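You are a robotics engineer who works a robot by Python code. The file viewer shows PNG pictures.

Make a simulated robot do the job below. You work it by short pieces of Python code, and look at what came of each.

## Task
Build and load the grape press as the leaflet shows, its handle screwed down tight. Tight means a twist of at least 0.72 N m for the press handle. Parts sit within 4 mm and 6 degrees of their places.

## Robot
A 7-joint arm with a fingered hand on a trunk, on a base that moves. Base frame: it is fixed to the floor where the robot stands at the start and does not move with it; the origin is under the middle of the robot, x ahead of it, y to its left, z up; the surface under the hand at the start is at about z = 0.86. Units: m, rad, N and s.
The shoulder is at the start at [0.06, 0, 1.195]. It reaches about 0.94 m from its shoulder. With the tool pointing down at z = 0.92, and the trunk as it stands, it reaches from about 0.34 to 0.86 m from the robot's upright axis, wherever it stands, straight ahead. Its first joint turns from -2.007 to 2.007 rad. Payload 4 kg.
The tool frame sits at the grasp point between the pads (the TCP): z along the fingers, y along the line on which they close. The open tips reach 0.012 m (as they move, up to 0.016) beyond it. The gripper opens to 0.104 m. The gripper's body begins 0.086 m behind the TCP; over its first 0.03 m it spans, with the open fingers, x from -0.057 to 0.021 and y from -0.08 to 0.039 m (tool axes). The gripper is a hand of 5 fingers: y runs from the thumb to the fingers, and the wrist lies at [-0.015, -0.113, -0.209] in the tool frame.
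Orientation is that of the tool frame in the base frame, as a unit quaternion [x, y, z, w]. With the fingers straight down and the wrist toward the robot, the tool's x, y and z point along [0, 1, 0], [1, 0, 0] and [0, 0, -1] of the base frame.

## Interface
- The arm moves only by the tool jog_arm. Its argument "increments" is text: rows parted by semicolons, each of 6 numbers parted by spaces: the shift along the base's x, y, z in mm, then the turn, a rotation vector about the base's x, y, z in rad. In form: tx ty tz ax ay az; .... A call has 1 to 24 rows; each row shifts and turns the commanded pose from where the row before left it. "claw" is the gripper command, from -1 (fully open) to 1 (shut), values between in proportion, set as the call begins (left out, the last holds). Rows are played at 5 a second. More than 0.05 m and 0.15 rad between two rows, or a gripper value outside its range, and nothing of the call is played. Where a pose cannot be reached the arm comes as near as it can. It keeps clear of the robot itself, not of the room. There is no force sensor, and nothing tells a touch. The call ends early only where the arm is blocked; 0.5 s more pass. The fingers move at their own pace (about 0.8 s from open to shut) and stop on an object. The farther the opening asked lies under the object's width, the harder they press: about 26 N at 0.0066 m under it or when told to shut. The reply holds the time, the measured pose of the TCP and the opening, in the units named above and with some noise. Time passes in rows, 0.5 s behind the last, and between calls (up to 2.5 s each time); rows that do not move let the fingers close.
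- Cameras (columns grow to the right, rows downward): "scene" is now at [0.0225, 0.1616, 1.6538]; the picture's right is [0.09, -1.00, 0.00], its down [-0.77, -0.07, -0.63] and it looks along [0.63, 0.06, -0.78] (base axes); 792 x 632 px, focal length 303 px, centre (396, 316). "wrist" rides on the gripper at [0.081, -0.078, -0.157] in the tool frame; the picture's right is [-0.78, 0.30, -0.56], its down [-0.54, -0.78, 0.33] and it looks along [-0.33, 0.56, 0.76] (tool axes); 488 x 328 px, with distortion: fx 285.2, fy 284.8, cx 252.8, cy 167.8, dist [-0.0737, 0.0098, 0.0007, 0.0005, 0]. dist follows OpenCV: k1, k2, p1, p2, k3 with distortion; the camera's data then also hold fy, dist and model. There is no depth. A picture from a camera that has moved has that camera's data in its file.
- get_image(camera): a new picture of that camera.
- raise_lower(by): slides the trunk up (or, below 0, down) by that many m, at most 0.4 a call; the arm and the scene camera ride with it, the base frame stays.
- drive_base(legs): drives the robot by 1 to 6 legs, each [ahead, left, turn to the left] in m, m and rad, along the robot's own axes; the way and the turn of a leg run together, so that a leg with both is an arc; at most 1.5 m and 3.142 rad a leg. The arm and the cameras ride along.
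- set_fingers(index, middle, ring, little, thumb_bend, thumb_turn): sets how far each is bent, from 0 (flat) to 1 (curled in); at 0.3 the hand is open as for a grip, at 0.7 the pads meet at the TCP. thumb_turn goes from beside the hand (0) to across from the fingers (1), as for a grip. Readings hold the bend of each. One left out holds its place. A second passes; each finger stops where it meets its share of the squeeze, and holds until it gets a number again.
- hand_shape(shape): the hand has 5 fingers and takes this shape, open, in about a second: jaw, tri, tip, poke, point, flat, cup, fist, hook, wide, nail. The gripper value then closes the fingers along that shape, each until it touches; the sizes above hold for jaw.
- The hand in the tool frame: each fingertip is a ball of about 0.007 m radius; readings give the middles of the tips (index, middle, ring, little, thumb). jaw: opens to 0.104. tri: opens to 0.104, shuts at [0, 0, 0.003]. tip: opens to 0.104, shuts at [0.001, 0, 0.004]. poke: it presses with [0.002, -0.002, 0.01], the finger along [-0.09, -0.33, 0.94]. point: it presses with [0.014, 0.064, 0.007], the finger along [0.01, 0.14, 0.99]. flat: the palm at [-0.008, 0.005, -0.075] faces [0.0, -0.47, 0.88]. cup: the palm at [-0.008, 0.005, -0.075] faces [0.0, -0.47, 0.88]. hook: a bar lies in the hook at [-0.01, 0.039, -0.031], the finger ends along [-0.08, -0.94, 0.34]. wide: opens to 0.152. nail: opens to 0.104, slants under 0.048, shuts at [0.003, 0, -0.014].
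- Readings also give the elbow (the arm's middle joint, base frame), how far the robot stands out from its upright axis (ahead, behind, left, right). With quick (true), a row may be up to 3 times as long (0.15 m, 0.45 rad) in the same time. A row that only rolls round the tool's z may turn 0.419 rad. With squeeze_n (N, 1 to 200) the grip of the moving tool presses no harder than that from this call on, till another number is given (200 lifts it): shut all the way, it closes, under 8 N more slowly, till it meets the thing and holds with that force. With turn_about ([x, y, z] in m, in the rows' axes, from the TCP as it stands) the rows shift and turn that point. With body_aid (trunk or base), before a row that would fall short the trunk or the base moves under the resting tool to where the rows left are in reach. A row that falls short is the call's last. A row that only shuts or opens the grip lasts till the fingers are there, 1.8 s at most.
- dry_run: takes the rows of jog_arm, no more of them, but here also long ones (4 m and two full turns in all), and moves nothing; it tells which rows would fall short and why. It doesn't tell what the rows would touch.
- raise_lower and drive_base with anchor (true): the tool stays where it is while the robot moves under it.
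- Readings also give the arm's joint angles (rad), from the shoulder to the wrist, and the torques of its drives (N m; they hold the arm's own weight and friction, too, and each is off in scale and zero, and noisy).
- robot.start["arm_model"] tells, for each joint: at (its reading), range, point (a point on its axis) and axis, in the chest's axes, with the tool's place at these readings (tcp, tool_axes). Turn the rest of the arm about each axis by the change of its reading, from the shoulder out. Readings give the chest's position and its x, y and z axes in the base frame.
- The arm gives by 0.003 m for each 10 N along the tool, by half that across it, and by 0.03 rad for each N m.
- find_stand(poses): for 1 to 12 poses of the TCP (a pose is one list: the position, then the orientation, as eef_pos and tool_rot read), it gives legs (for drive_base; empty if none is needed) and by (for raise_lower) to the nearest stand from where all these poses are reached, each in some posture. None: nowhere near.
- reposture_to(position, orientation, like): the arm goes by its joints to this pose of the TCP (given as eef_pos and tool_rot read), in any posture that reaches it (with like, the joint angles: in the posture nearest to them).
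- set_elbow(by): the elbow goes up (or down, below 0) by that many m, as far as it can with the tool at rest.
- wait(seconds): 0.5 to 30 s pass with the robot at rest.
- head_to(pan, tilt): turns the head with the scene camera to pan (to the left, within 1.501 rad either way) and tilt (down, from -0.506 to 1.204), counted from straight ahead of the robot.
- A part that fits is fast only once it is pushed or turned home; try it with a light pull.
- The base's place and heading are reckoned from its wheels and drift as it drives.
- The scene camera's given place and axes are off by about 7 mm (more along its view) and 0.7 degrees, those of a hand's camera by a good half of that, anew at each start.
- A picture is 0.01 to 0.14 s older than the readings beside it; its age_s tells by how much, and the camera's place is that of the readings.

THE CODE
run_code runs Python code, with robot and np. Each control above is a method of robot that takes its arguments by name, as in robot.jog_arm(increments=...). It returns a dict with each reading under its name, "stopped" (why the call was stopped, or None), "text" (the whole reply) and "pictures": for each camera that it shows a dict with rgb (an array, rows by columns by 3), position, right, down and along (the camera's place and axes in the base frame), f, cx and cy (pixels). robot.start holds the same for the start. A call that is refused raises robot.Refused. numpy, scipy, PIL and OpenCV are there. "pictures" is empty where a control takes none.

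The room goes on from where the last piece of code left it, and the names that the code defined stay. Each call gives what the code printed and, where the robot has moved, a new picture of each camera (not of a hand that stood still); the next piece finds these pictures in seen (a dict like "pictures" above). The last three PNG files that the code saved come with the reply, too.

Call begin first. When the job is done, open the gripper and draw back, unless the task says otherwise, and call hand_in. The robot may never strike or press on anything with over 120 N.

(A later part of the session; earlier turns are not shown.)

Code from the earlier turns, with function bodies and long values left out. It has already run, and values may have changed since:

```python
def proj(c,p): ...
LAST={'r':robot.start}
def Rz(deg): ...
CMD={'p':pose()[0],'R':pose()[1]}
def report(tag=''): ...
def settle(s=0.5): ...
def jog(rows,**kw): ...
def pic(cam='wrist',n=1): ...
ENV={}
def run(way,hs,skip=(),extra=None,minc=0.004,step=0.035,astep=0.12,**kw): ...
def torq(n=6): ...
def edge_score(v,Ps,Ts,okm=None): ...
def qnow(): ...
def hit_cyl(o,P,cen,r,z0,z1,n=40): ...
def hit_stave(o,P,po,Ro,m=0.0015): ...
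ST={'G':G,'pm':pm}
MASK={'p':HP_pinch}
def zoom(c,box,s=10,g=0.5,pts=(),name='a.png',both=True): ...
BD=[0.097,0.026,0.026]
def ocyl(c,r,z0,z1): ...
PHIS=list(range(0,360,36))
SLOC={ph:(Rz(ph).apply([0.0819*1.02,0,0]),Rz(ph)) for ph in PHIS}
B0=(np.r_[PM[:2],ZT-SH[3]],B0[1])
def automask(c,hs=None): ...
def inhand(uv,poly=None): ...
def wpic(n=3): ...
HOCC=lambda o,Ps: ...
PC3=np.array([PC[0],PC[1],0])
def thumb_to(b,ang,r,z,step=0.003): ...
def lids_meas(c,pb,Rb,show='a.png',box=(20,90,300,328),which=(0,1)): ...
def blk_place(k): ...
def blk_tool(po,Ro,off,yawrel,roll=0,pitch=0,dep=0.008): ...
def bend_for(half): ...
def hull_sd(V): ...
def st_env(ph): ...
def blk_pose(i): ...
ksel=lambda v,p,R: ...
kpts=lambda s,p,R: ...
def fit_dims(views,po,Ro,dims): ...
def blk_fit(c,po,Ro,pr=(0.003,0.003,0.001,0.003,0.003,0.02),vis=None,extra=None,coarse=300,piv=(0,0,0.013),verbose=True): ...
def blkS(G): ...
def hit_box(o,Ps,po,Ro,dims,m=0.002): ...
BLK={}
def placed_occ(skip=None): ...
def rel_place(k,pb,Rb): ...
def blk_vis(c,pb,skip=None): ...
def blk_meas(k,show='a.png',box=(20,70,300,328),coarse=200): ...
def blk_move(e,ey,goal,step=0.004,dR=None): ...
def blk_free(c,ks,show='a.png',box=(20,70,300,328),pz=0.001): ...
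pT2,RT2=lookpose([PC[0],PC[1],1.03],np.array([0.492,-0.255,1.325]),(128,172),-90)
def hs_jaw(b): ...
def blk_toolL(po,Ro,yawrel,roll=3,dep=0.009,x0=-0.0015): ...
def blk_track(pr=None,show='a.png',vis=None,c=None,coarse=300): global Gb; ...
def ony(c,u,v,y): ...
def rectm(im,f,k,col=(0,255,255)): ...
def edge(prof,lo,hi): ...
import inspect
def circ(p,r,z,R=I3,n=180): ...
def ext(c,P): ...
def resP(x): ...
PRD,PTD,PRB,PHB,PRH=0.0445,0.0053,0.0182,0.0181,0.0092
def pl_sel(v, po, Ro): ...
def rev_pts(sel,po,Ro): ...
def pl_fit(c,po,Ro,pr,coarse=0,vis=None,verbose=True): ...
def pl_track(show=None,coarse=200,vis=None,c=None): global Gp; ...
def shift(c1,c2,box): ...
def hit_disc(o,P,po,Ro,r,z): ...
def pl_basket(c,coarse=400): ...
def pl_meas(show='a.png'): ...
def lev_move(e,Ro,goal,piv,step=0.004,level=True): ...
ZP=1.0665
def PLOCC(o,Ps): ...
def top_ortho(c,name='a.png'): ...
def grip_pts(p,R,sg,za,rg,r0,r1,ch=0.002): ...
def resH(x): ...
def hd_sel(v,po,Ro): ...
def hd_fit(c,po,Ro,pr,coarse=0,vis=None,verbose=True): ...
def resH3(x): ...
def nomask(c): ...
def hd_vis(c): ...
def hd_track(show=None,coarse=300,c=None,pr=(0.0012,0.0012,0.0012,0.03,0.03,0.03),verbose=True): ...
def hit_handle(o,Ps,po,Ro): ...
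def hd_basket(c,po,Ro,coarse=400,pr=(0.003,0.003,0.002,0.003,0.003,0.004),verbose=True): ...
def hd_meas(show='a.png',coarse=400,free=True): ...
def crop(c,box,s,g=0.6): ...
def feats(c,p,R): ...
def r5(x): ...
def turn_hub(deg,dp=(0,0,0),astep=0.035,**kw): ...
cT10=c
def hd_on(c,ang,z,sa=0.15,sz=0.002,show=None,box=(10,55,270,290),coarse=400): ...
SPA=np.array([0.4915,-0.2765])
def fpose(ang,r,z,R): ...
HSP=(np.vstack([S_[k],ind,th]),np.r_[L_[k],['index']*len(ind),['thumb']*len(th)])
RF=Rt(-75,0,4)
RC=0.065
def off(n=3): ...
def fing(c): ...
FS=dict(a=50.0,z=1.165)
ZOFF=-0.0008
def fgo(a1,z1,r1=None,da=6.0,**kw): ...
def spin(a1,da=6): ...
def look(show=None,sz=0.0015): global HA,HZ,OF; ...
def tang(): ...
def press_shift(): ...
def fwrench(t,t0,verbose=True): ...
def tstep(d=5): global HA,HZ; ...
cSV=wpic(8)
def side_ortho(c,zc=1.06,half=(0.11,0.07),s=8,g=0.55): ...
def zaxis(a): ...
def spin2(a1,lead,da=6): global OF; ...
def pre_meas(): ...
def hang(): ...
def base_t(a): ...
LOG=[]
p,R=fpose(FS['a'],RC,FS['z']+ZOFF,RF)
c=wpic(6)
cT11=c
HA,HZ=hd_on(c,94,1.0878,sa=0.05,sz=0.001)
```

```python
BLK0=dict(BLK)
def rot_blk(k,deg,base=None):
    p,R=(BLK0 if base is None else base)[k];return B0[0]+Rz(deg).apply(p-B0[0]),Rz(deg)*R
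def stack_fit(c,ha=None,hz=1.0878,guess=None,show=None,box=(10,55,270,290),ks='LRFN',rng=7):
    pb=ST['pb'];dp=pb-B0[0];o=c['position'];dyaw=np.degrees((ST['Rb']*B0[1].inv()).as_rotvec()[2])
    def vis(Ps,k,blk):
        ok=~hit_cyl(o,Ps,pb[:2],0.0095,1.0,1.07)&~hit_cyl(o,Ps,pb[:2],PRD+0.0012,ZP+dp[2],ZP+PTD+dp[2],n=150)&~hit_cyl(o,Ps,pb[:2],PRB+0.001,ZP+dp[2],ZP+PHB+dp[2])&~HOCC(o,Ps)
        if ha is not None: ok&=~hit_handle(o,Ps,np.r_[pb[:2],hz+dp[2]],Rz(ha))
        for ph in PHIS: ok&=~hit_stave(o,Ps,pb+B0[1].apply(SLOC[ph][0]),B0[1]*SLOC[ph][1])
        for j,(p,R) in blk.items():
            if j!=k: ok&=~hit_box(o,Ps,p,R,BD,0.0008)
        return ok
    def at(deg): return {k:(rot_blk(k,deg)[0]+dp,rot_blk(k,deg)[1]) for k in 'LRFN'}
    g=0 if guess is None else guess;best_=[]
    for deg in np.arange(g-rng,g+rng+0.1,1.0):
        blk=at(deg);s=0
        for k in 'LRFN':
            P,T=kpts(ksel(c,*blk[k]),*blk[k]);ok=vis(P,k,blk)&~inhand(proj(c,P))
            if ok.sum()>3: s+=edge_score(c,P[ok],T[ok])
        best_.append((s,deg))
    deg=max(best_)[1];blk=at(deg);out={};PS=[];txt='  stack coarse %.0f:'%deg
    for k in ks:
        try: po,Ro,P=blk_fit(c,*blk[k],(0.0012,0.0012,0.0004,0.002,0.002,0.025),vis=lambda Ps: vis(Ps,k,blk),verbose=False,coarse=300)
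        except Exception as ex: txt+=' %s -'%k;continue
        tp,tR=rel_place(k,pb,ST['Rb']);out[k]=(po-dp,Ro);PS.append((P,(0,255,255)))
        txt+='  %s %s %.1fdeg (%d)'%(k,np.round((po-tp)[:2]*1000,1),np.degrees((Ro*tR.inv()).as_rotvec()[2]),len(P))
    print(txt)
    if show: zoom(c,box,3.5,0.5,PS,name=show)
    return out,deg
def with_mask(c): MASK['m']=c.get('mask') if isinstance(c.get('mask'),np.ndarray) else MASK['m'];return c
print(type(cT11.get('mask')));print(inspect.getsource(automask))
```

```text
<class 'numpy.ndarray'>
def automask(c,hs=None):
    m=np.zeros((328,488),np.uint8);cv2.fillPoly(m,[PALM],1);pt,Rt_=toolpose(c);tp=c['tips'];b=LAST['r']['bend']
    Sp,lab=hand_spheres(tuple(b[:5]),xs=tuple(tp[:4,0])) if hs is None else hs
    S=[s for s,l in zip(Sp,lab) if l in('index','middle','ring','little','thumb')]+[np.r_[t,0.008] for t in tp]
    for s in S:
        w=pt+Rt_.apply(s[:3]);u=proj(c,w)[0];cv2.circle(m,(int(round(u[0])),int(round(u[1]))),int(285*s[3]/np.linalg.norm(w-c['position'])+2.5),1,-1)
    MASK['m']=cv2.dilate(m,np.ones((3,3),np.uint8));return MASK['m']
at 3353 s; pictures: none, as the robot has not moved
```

```python
for nm,cc,ha,hz,g,sh,bx in [('before',cT10,-9.1,1.1026,0,None,None),('first',cSV,85.1,1.0878,-3,'b.png',(0,30,240,260)),('now',cT11,95.2,1.0878,-5,'a.png',(10,55,270,290))]:
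    with_mask(cc);print(nm);hd_basket(cc,np.r_[SPA,hz],Rz(ha));o_,d_=stack_fit(cc,ha,hz,g,show=sh,box=bx)
```

```text
before
  basket shift mm [-1.8  1.7 -1. ] rot [ 0.04  0.29 -0.03] (471, 603, 0.43)
  stack coarse 0:  L [-0.7  0.9] -1.1deg (22)  R [0.7 2.7] -0.2deg (7)  F [-0.4  1.6] -0.5deg (37)  N [-1.  -1.3] -0.0deg (34)
first
  basket shift mm [-1.4  0.9  0.9] rot [-0.09 -0.15 -0.21] (408, 708, 0.53)
  stack coarse -3:  L [1.5 1.9] -4.4deg (51)  R [-1.5  2.6] -3.2deg (8)  F [-0.   3.2] -4.2deg (66)  N [-0.1  2.9] -3.8deg (64)
now
  basket shift mm [-2.2  3.2 -0.4] rot [ 0.18  0.44 -0.05] (540, 661, 0.48)
  stack coarse -7:  L [3.4 0.8] -7.9deg (13)  R [-2.6  1.9] -7.1deg (10)  F [ 1.3 -1.6] -5.5deg (40)  N [-0.1  2.8] -6.9deg (31)
at 3353 s; pictures: b.png, a.png
```

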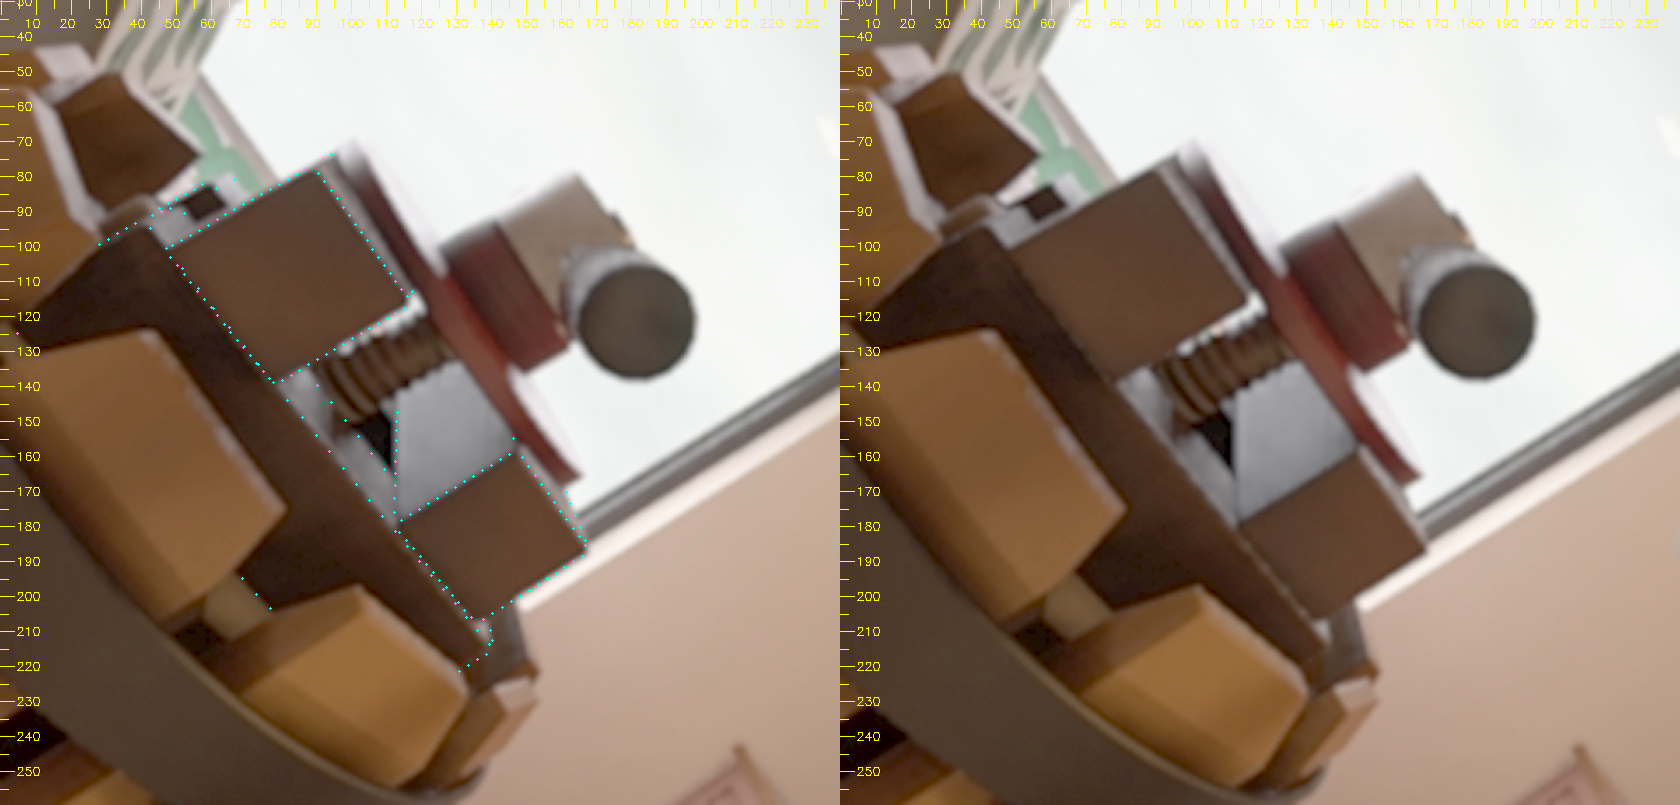

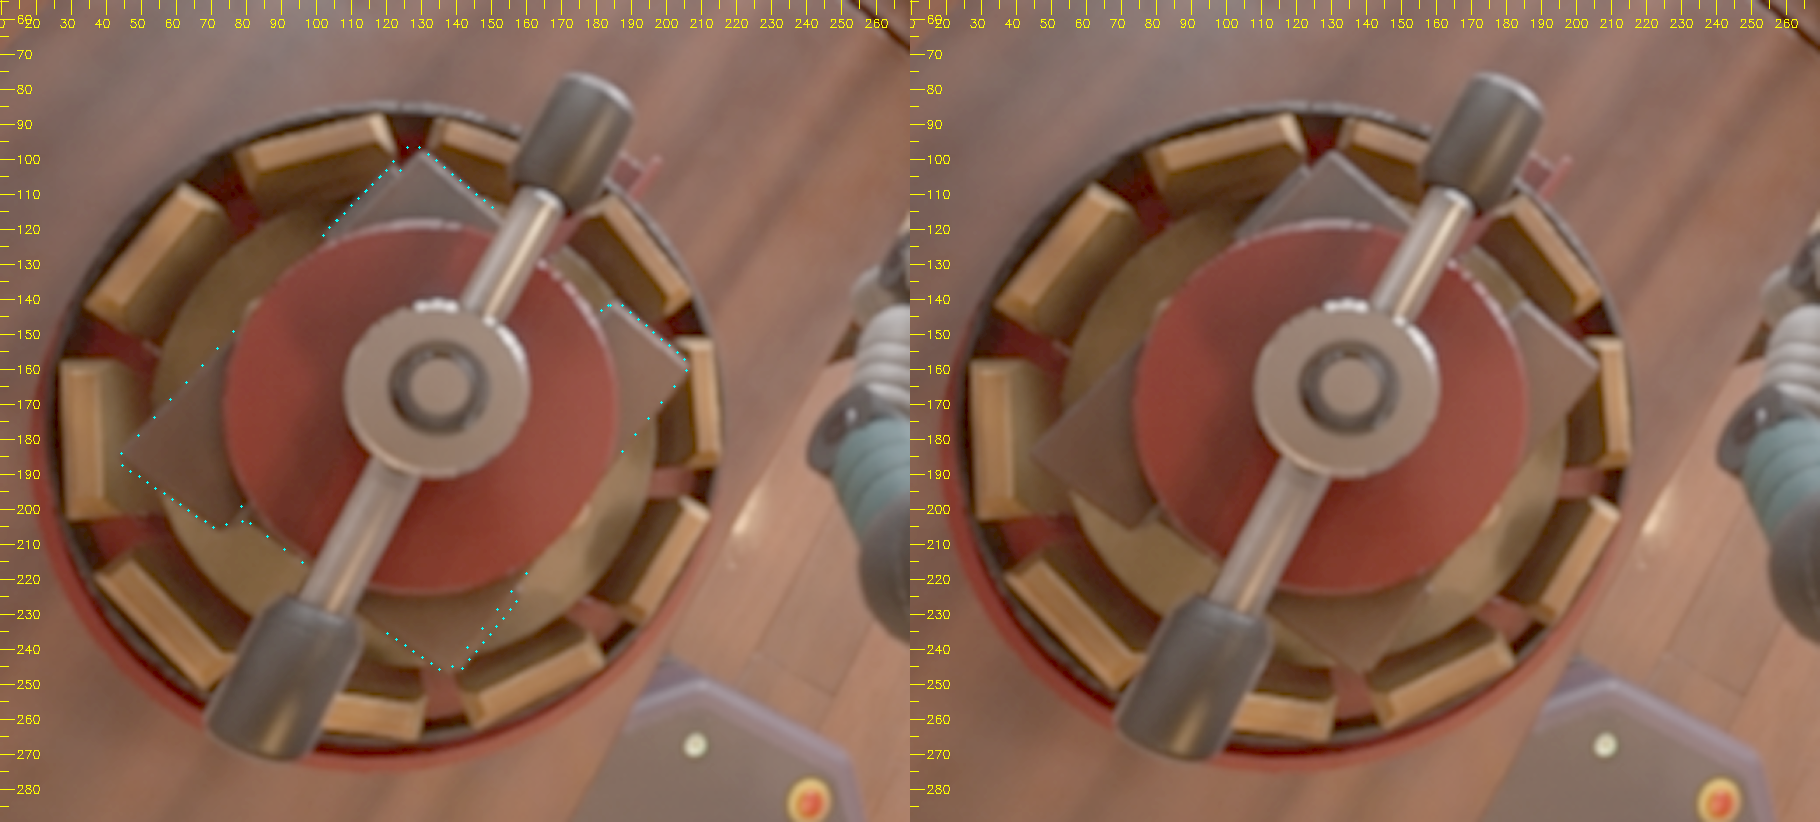

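```python
OF=off();p,R=fpose(-1370,RC,1.152+ZOFF,RF)
run([(p-OF,R)],HSP,step=0.015,astep=0.06);settle();OF=off();FS.update(a=-1370.0,z=1.152,r=RC)
fgo(-1370,1.0972);settle();OF=off();fgo(-1367,1.0972,da=1)
c=wpic(4);HA,HZ=hd_on(c,94.5,1.0878,sa=0.03,sz=0.001);print(fing(c),np.round(qnow(),2))
tb=torq(4)
for a in (-1355,-1343,-1331,-1319,-1307):
    fgo(a,1.0972,da=1.0);F=fwrench(torq(3),tb,False)[0]
    c=wpic(4);HA,HZ=hd_on(c,a%360+13,1.0878,sa=0.06,sz=0.001);print(a%360,np.round(F,1));o_,d_=stack_fit(c,HA,HZ,-3,rng=6,show='a.png' if a==-1307 else None,box=(60,20,320,260))
```

```text
clearance: {'hdisc': (17, 'index', 0)} ik err 0.0000 margin 0.83 minq6 0.82 q [-0.86  0.6  -1.39  1.82  0.19  0.82  0.83]
 cmd [ 0.4833 -0.1565  1.1535] err mm [-1.2 -0.4 -1.2] deg [ 0.   0.1 -0.1] w 0.096 q [-0.87  0.64 -1.44  1.82  0.26  0.83  0.76]
  basket shift mm [-0.6  3.1 -0.2] rot [-0.01  0.31 -0.36] (243, 274, 0.46)
  handle angle 95.6  gap to boss 3.5 mm  off-axis [0.6 0.4] 75
(np.float64(72.03750007138053), np.float64(0.06800018053878273), np.float64(1.097606160194388)) [-0.82  0.7  -1.34  1.9   0.32  0.71  0.77]
  basket shift mm [-2.7  2.5 -0.3] rot [-0.05  0.37 -0.41] (237, 291, 0.41)
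  handle angle 95.9  gap to boss 3.4 mm  off-axis [ 0.4 -0.1] 75
85 [6.  0.3 0.8]
  stack coarse -7:  L [2.7 1. ] -7.5deg (46)  R [-2.5  2.7] -7.2deg (3)  F [ 0.6 -0.8] -6.4deg (48)  N [-0.9  1.9] -7.2deg (19)
  basket shift mm [-2.5  2.7  0.3] rot [-0.01  0.43 -0.13] (301, 350, 0.49)
  handle angle 109.0  gap to boss 2.8 mm  off-axis [ 1.  -0.3] 82
97 [6.2 0.1 2.7]
  stack coarse -6:  L [2.1 1.1] -6.8deg (48)  R [-3.1  3. ] -6.1deg (0)  F [ 0.4 -0.7] -6.5deg (48)  N [-0.3  1.7] -6.0deg (17)
  basket shift mm [-1.9  1.8  0.5] rot [-0.03  0.38 -0.26] (318, 366, 0.49)
  handle angle 120.6  gap to boss 3.0 mm  off-axis [ 0.9 -0.1] 92
109 [4.8 1.8 3.8]
  stack coarse -6:  L [2.9 0.4] -7.0deg (48)  R [-3.  3.] -6.0deg (0)  F [ 0.3 -0.3] -6.0deg (47)  N [-0.5  4. ] -5.7deg (21)
  basket shift mm [-0.9  2.9  0.4] rot [-0.07  0.56 -0.31] (288, 358, 0.45)
  handle angle 134.3  gap to boss 2.9 mm  off-axis [0.8 0.2] 94
121 [1.2 2.8 3.2]
  stack coarse -5:  L [3.  0.5] -6.4deg (45)  R [-2.5  2.9] -4.9deg (0)  F [ 0.2 -0.1] -5.8deg (46)  N [0.2 1.9] -4.8deg (34)
  basket shift mm [-1.8  1.4 -0.1] rot [-0.02  0.03 -0.04] (295, 340, 0.47)
  handle angle 147.9  gap to boss 4.2 mm  off-axis [0.4 0.7] 98
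133 [-1.4  4.9  6.7]
  stack coarse -5:  L [2.2 0.3] -6.4deg (48)  R [-2.6  2.9] -5.2deg (0)  F [ 0.1 -0.8] -5.8deg (44)  N [-0.9  1.3] -5.0deg (39)
at 3388 s; pictures: scene, wrist, a.png
```

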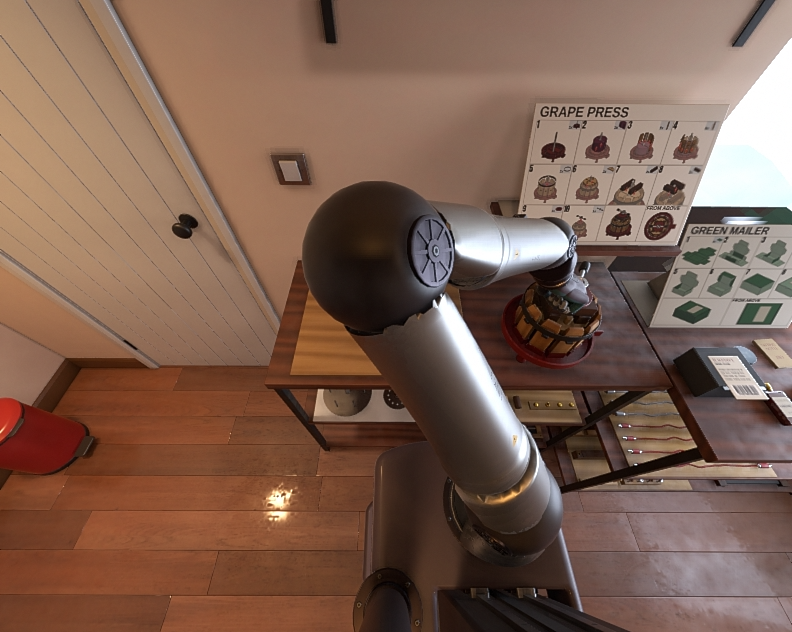

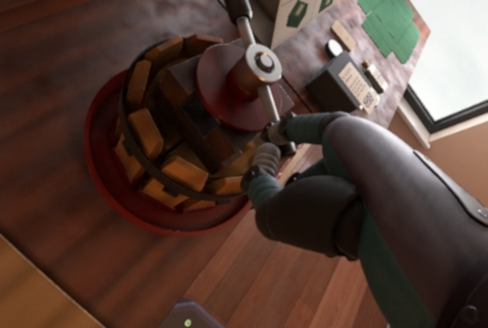

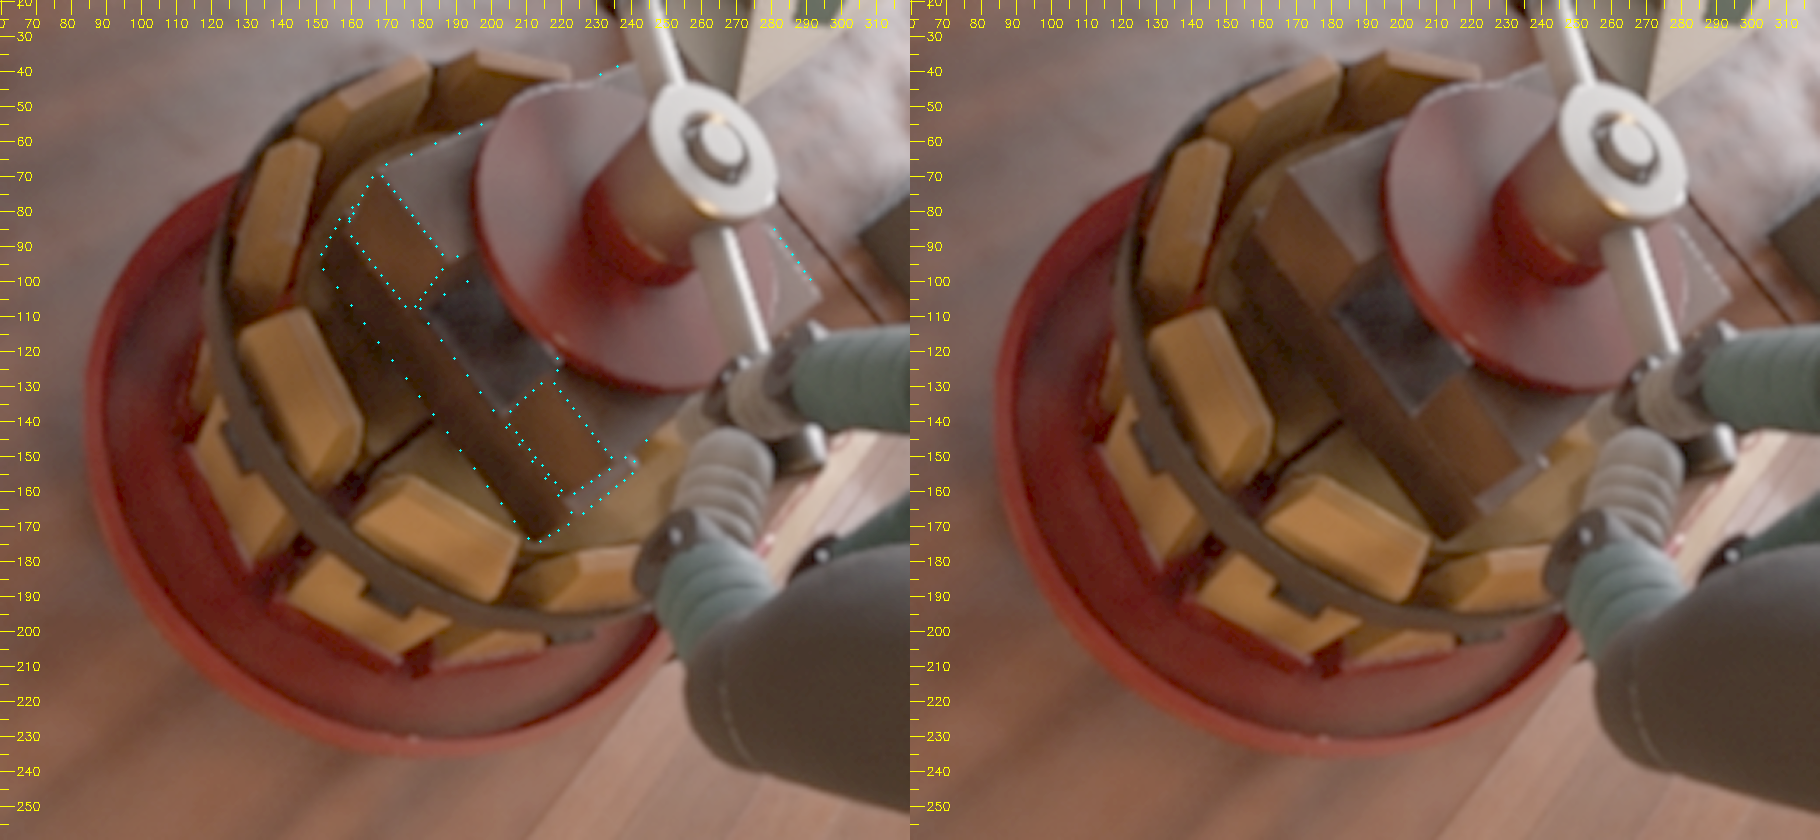

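```python
def swap(a1):
    global OF
    z=FS['z'];fgo(FS['a'],z+0.03);fgo(a1,z+0.03,da=7);fgo(a1,z);settle();OF=0.5*OF+0.5*off(2)
def stroke(a1,back,da=9,hold=2):
    rows=[];p0,R0_=CMD['p'].copy(),CMD['R'];n=int(np.ceil(abs(a1-FS['a'])/da));seq=list(np.linspace(FS['a'],a1,n+1)[1:])+[a1]*hold+list(np.linspace(a1,a1+back,4)[1:])
    for a in seq:
        p,R=fpose(a,RC,FS['z']+ZOFF,RF);p=p-OF;rows.append(np.r_[(p-p0)*1000,(R*R0_.inv()).as_rotvec()]);p0,R0_=p,R
    r=jog(rows);FS['a']=seq[-1];return r
def state(ha,g,show=None,box=(60,20,320,260)):
    global HA,HZ
    c=wpic(4);HA,HZ=hd_on(c,ha,1.0878,sa=0.08,sz=0.001);o_,d_=stack_fit(c,HA,HZ,g,rng=5,show=show,box=box);ST['c']=c;return o_
fgo(FS['a']-8,FS['z'],da=2);swap(-1268)
print(fing(wpic(2)))
stroke(-1341,16)
o_=state(94,-5,'a.png')
```

```text
(np.float64(168.87341771661957), np.float64(0.06292551576153643), np.float64(1.0980001379191515))
  basket shift mm [-2.1  2.   0.2] rot [-0.01  0.58 -0.28] (332, 410, 0.45)
  handle angle 99.4  gap to boss 2.9 mm  off-axis [1.4 0.1] 108
  stack coarse -6:  L [3.1 0.6] -6.5deg (45)  R [-3.  3.] -5.9deg (0)  F [ 0.2 -0.1] -6.1deg (49)  N [-0.4  2.4] -6.0deg (19)
at 3399 s; pictures: scene, wrist, a.png
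```

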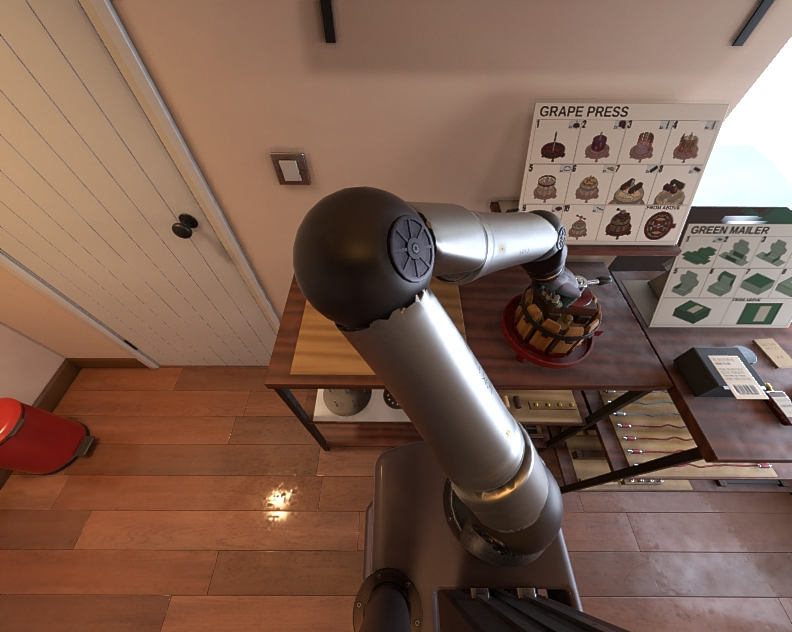

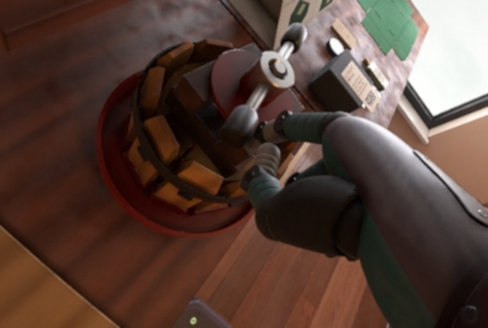

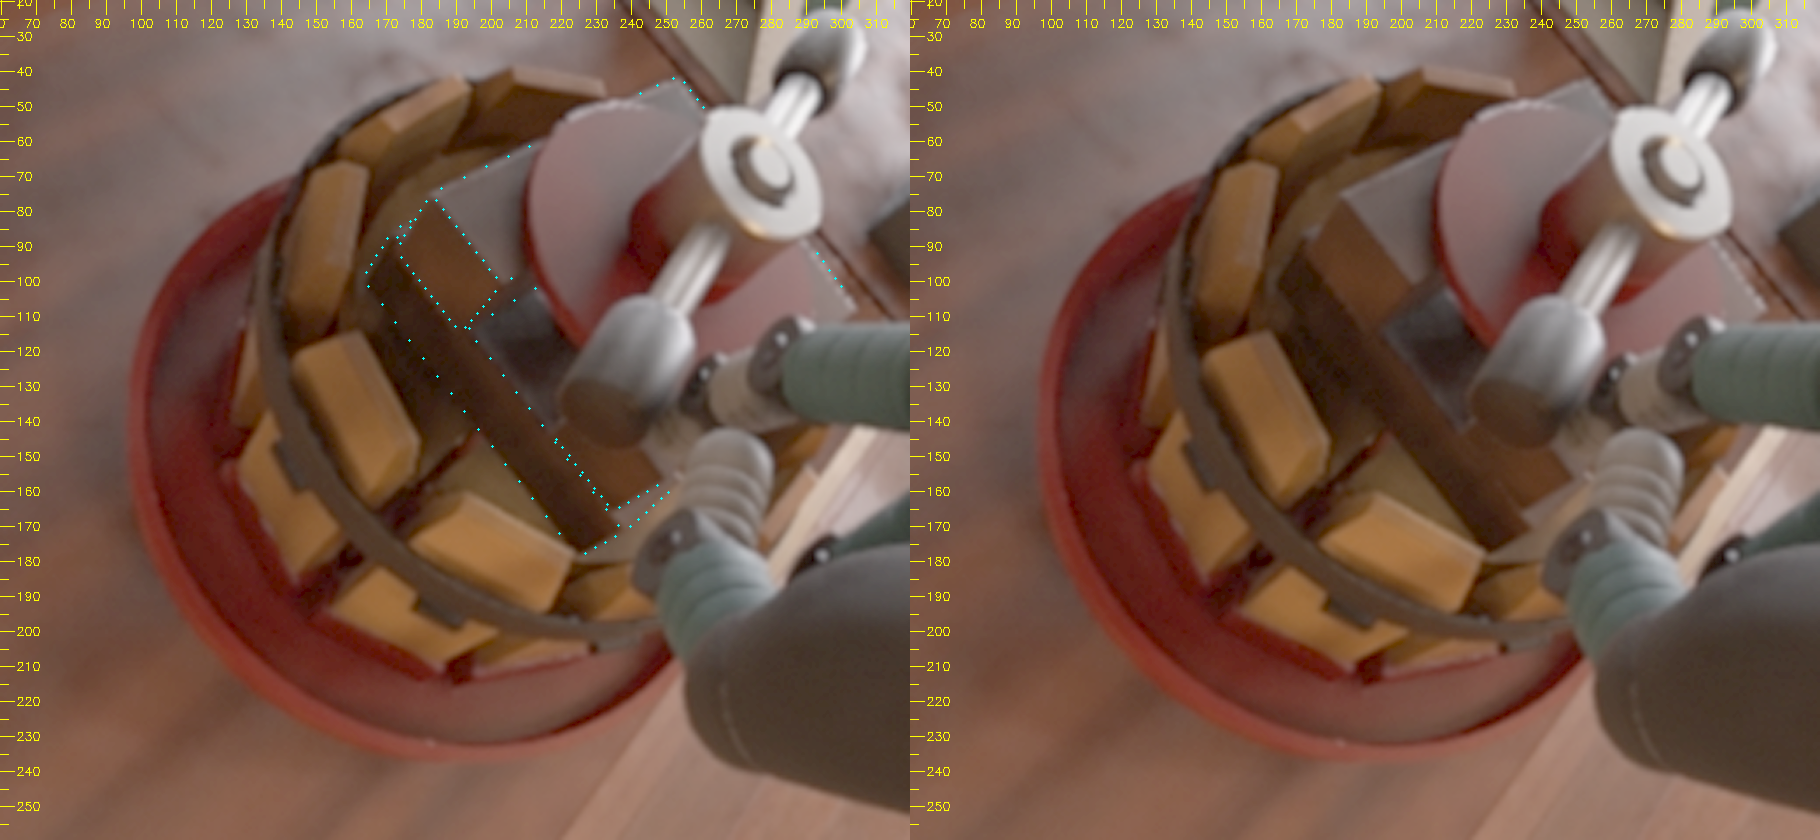

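```python
swap(-1363);print(fing(wpic(2)))
fgo(-1351,FS['z'],da=1.5)
import io,contextlib
def quiet_state(ha,g):
    b=io.StringIO()
    with contextlib.redirect_stdout(b): o_=state(ha,g)
    rot=np.mean([np.degrees((o_[k][1]*rel_place(k,ST['pb'],ST['Rb'])[1].inv()).as_rotvec()[2]) for k in 'LF'])
    print('t %.0f cmd %.1f handle %.1f'%(LAST['r']['time'] if 'time' in LAST['r'] else 0,FS['a']%360,HA%360),b.getvalue().split('\n')[2]);return rot
rot=-6
for k in range(8):
    fgo(FS['a']+2.88,FS['z'],da=0.1201)
    rot=quiet_state(HA+2.5,round(rot))
    if rot>-0.6: break
```

```text
(np.float64(76.27951720049961), np.float64(0.06655314316770372), np.float64(1.0978727136383544))
t 3413 cmd 91.9 handle 101.8   stack coarse -5:  L [2.  0.9] -6.3deg (49)  R [-1.3  3.2] -5.0deg (3)  F [0.6 0.1] -5.6deg (49)  N [0.6 1.3] -6.2deg (17)
t 3418 cmd 94.8 handle 103.5   stack coarse -5:  L [1.8 0.9] -5.8deg (47)  R [-2.5  2.9] -5.0deg (0)  F [0.6 0.2] -5.0deg (49)  N [0.2 2.7] -5.3deg (19)
t 3423 cmd 97.6 handle 108.6   stack coarse -4:  L [0.7 1. ] -5.1deg (47)  R [-2.   2.8] -4.1deg (0)  F [0.5 0.5] -4.6deg (49)  N [-0.9  2. ] -4.4deg (17)
t 3428 cmd 100.5 handle 112.9   stack coarse -3:  L [0.7 1. ] -4.7deg (49)  R [-1.5  2.8] -3.1deg (0)  F [0.4 0.8] -4.1deg (49)  N [-0.2  0.2] -3.4deg (17)
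t 3433 cmd 103.4 handle 114.2   stack coarse -3:  L [0. 1.] -4.1deg (47)  R [-1.4  2.8] -3.1deg (0)  F [0.3 1.3] -3.4deg (49)  N [-0.4  0.5] -3.2deg (18)
t 3438 cmd 106.3 handle 116.9   stack coarse -2:  L [-0.  1.] -3.4deg (50)  R [-0.8  2.8] -2.0deg (0)  F [0.4 1.5] -2.8deg (50)  N [ 0.3 -0.7] -1.9deg (18)
t 3443 cmd 109.2 handle 121.3   stack coarse -2:  L [0.  0.8] -3.2deg (47)  R [-0.9  2.8] -2.1deg (0)  F [0.3 1.5] -2.6deg (48)  N [-0.1 -0.6] -2.2deg (20)
t 3448 cmd 112.0 handle 126.7   stack coarse -1:  L [-0.1  0.5] -2.8deg (48)  R [-0.3  2.8] -1.1deg (0)  F [0.3 1.9] -2.3deg (48)  N [-0.6 -0.3] -1.8deg (28)
at 3448 s; pictures: scene, wrist
```

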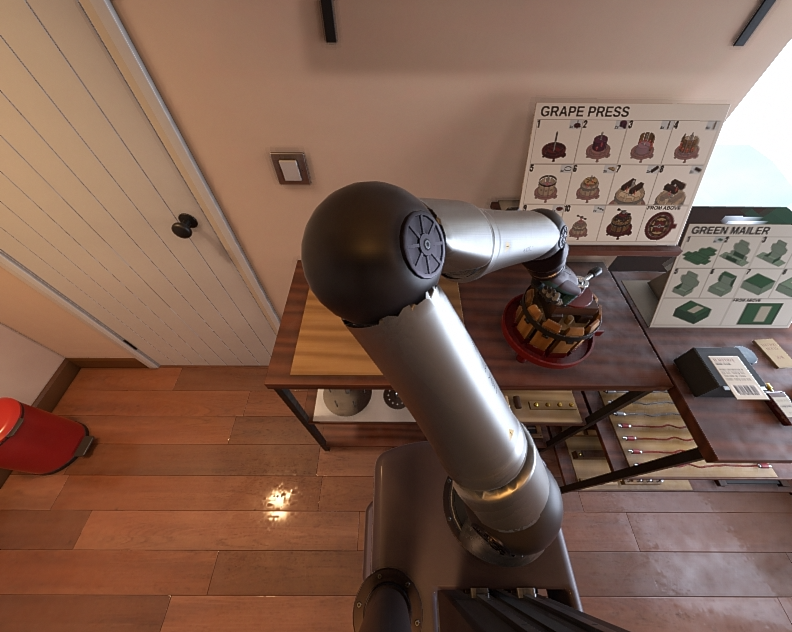

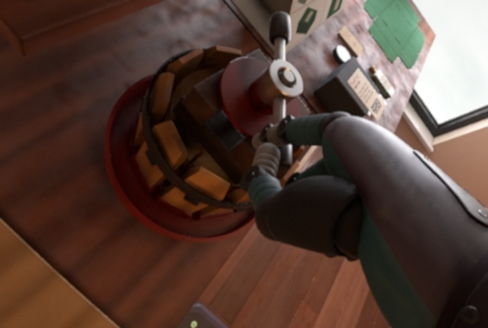

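```python
def go_top():
    global OF
    fgo(FS['a'],1.152);settle();OF=off();run([(pT2+[0,0.002,0.004]-OF,RT2)],HSP,step=0.015,astep=0.06);settle()
def from_top(a):
    global OF
    OF=off();p,R=fpose(a,RC,1.152+ZOFF,RF);run([(p-OF,R)],HSP,step=0.015,astep=0.06);settle();OF=off();FS.update(a=float(a),z=1.152,r=RC);fgo(a,1.0972);settle();OF=off()
fgo(FS['a']-10,FS['z'],da=2);go_top()
c=wpic(6);cT12=c;HA,HZ=hd_on(c,126,1.0878,sa=0.05,sz=0.001);stack_fit(c,HA,HZ,-2,rng=4);top_ortho(c)
```

```text
clearance: {'hdisc': (15, 'index', 0)} ik err 0.0000 margin 0.73 minq6 0.81 q [-0.34  0.52 -1.26  1.73  0.32  0.99  0.62]
 cmd [ 0.4114 -0.2709  1.1526] err mm [ 0.5 -6.1 -1. ] deg [-0.2 -0.   0.2] w 0.096 q [-0.34  0.54 -1.28  1.73  0.35  1.    0.58]
  basket shift mm [-1.5  2.2 -0.4] rot [ 0.14  0.54 -0.03] (591, 693, 0.48)
  handle angle 126.2  gap to boss 3.9 mm  off-axis [0.9 0.5] 118
  stack coarse -2:  L [0.7 0.5] -2.9deg (15)  R [0.1 2.7] -1.3deg (9)  F [-0.  1.] -2.7deg (31)  N [-0.6  0. ] -2.1deg (25)
at 3456 s; pictures: scene, wrist, a.png
```

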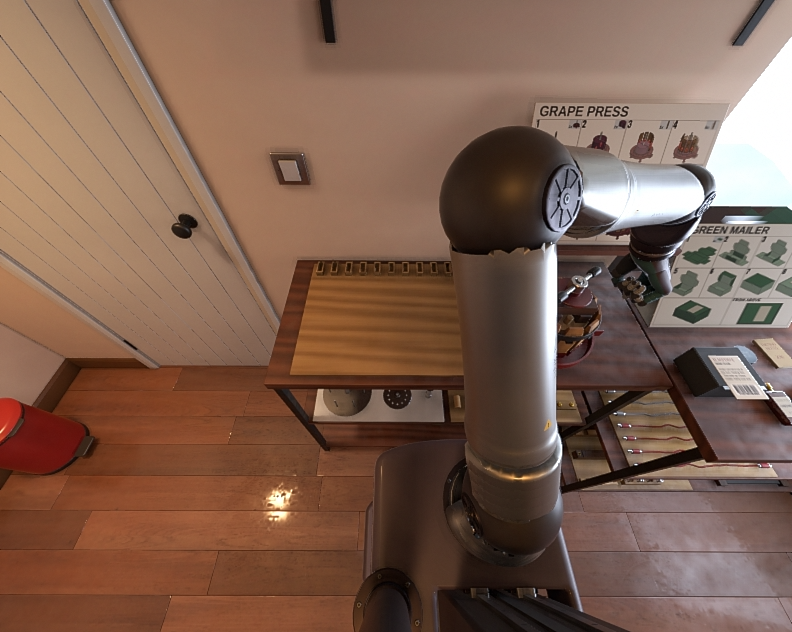

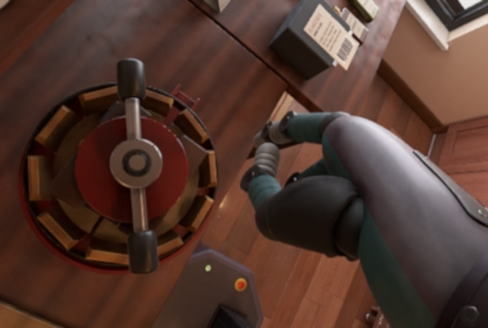

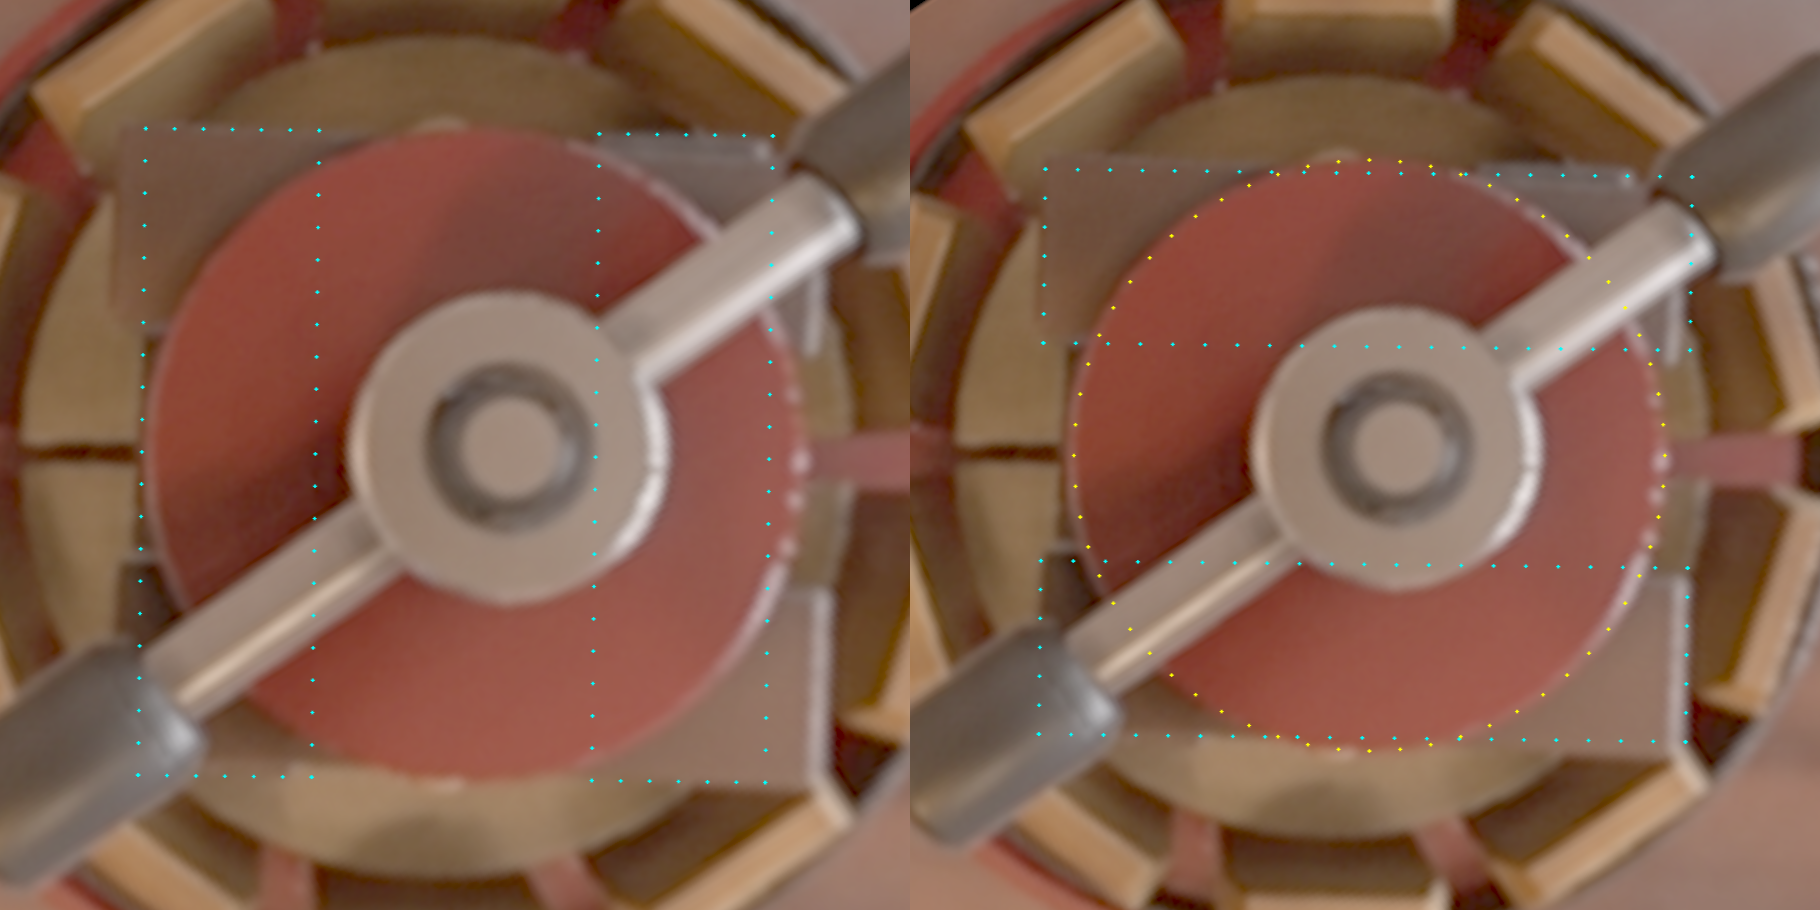

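```python
from_top(-1290);print(fing(wpic(2)))
stroke(-1341,16);rot=quiet_state(99,-2)
swap(HA%360-22-1440);fgo(HA%360-10-1440,FS['z'],da=1.5)
for k in range(7):
    fgo(FS['a']+2.88,FS['z'],da=0.1201)
    rot=quiet_state(HA+2.5,round(rot))
    if rot>-0.45: break
fgo(FS['a']-10,FS['z'],da=2)
```

```text
clearance: {'hdisc': (15, 'index', 0)} ik err 0.0000 margin 0.63 minq6 0.74 q [-1.08  0.48 -1.68  2.03  0.11  0.74  0.74]
 cmd [ 0.4052 -0.1802  1.1562] err mm [-0.5 -5.1  1.4] deg [-0.1 -0.1  0.3] w 0.096 q [-1.06  0.52 -1.7   2.02  0.18  0.74  0.66]
(np.float64(148.08564087150185), np.float64(0.06335871389633474), np.float64(1.0969617077680511))
t 3469 cmd 115.0 handle 99.0   stack coarse -2:  L [-0.9  1.3] -2.5deg (44)  R [-0.8  2.8] -1.9deg (0)  F [0.2 1.8] -2.4deg (51)  N [-0.5  0.2] -1.9deg (19)
t 3483 cmd 91.9 handle 101.2   stack coarse -2:  L [-0.5  1.2] -2.6deg (51)  R [0.  1.9] -2.1deg (10)  F [0.7 2. ] -1.8deg (46)  N [-1.3 -1.2] -1.1deg (20)
t 3488 cmd 94.8 handle 104.0   stack coarse -1:  L [-0.7  1.1] -1.9deg (51)  R [-0.3  2.5] -1.5deg (9)  F [0.5 2.2] -1.1deg (46)  N [-0.9 -0.6] -0.9deg (12)
t 3494 cmd 97.7 handle 106.9   stack coarse 0:  L [-0.8  1.1] -1.2deg (50)  R [1.  2.5] -0.3deg (10)  F [0.4 2.6] -0.4deg (46)  N [-1. -0.] 1.6deg (18)
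t 3499 cmd 100.5 handle 112.6   stack coarse 0:  L [-1.3  0.9] -0.5deg (50)  R [0.5 2.3] -0.4deg (6)  F [0.5 2.7] -0.4deg (46)  N [-0.3 -0.5] -0.1deg (16)
at 3500 s; pictures: scene, wrist
```

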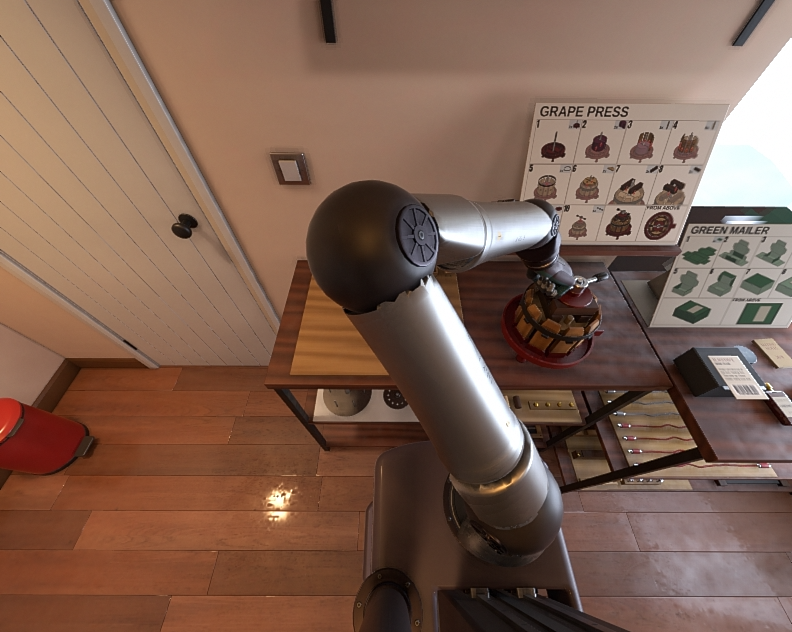

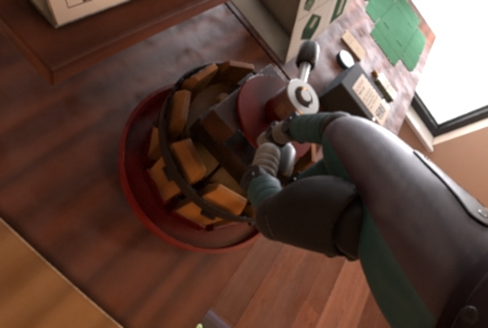

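```python
swap(-1303);print(fing(wpic(2)),np.round(qnow(),2))
def push_read(a1,da=8):
    r=fgo(a1,FS['z'],da=da);t1_=np.array(r['joint torques']);r=settle(0.5);t=(t1_+np.array(r['joint torques']))/2
    F,J,dd=fwrench(t,base_t(a1),False);q=qnow();c=wpic(1);fgo(a1+16,FS['z'],da=6)
    hd_on(c,FS['a']%360-22,1.0878,sa=0.08,sz=0.001);f=fing(c);u=np.radians(a1+3);M=0.0655*(np.cos(u)*F[1]-np.sin(u)*F[0])
    print('F',np.round(F,1),'M %.2f'%M,'dT',np.round(dd,2),'q',np.round(q,2));return t,J,M
tL,JL,M=push_read(-1345)
rot=quiet_state(93,-1)
```

```text
(np.float64(137.14710057225014), np.float64(0.0627501333917648), np.float64(1.0980536716995712)) [-0.91  0.57 -1.47  2.09  0.24  0.6   0.71]
  basket shift mm [-1.4  3.1 -1.6] rot [ 0.04  0.41 -0.04] (304, 383, 0.48)
  handle angle 93.8  gap to boss 3.0 mm  off-axis [ 0.9 -0.2] 107
F [-15.6  -5.4   1.3] M 1.06 dT [-6.83 -0.08  4.14 -6.82  1.83 -2.98 -0.19] q [-0.87  0.67 -1.4   1.98  0.28  0.69  0.8 ]
t 3511 cmd 111.0 handle 92.2   stack coarse 0:  L [-0.4  0.6] -1.0deg (43)  R [0.3 2.8] -0.0deg (0)  F [0.3 3. ] -0.4deg (51)  N [-0.4 -0.9] -0.2deg (21)
at 3511 s; pictures: scene, wrist
```

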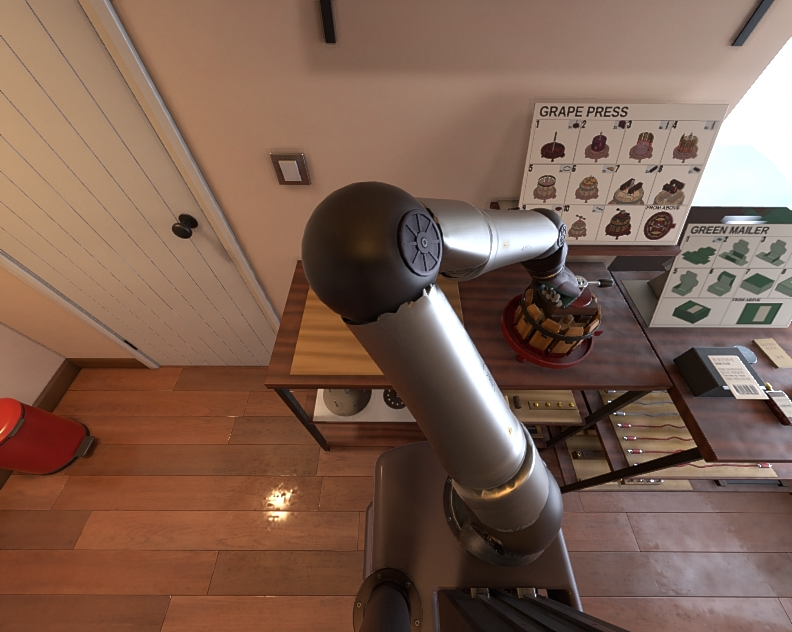

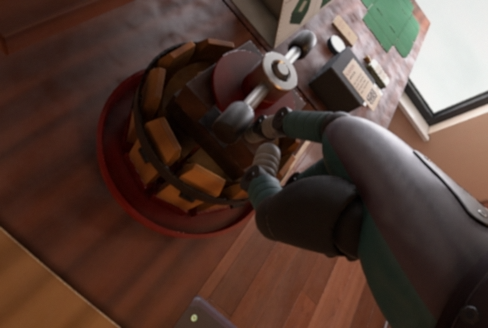

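```python
z=FS['z'];fgo(FS['a'],z+0.028);fgo(-1315,z+0.028);fgo(-1341,z+0.028,da=6);tB=torq(4)
w_=np.array([1/.2]*4+[1/.08]*3);F=-np.linalg.lstsq(JL*w_[:,None],(tL-tB)*w_,rcond=None)[0];u=np.radians(-1342);print('against a fresh baseline',np.round(F,1),'M %.2f'%(0.0655*(np.cos(u)*F[1]-np.sin(u)*F[0])))
go_top()
c=wpic(8);cT13=c;HA,HZ=hd_on(c,93,1.0878,sa=0.05,sz=0.001);o_,_=stack_fit(c,HA,HZ,0,rng=3);top_ortho(c)
```

```text
against a fresh baseline [-17.4  -5.2   1.1] M 1.17
clearance: {'hdisc': (16, 'index', 0)} ik err 0.0000 margin 0.74 minq6 0.81 q [-0.35  0.51 -1.26  1.74  0.31  0.99  0.63]
 cmd [ 0.41   -0.2698  1.1538] err mm [ 1.  -9.6 -0.4] deg [-0.3 -0.   0.3] w 0.0 q [-0.32  0.53 -1.27  1.72  0.35  0.99  0.58]
  basket shift mm [-2.2  2.7  0.4] rot [ 0.09  0.62 -0.04] (567, 688, 0.47)
  handle angle 93.1  gap to boss 4.0 mm  off-axis [0.8 0.2] 118
  stack coarse 0:  L [-0.5  0.9] -1.1deg (21)  R [1.  2.7] 0.1deg (9)  F [-0.3  1.9] -0.4deg (40)  N [-1.2 -0.5] 0.4deg (38)
at 3523 s; pictures: scene, wrist, a.png
```

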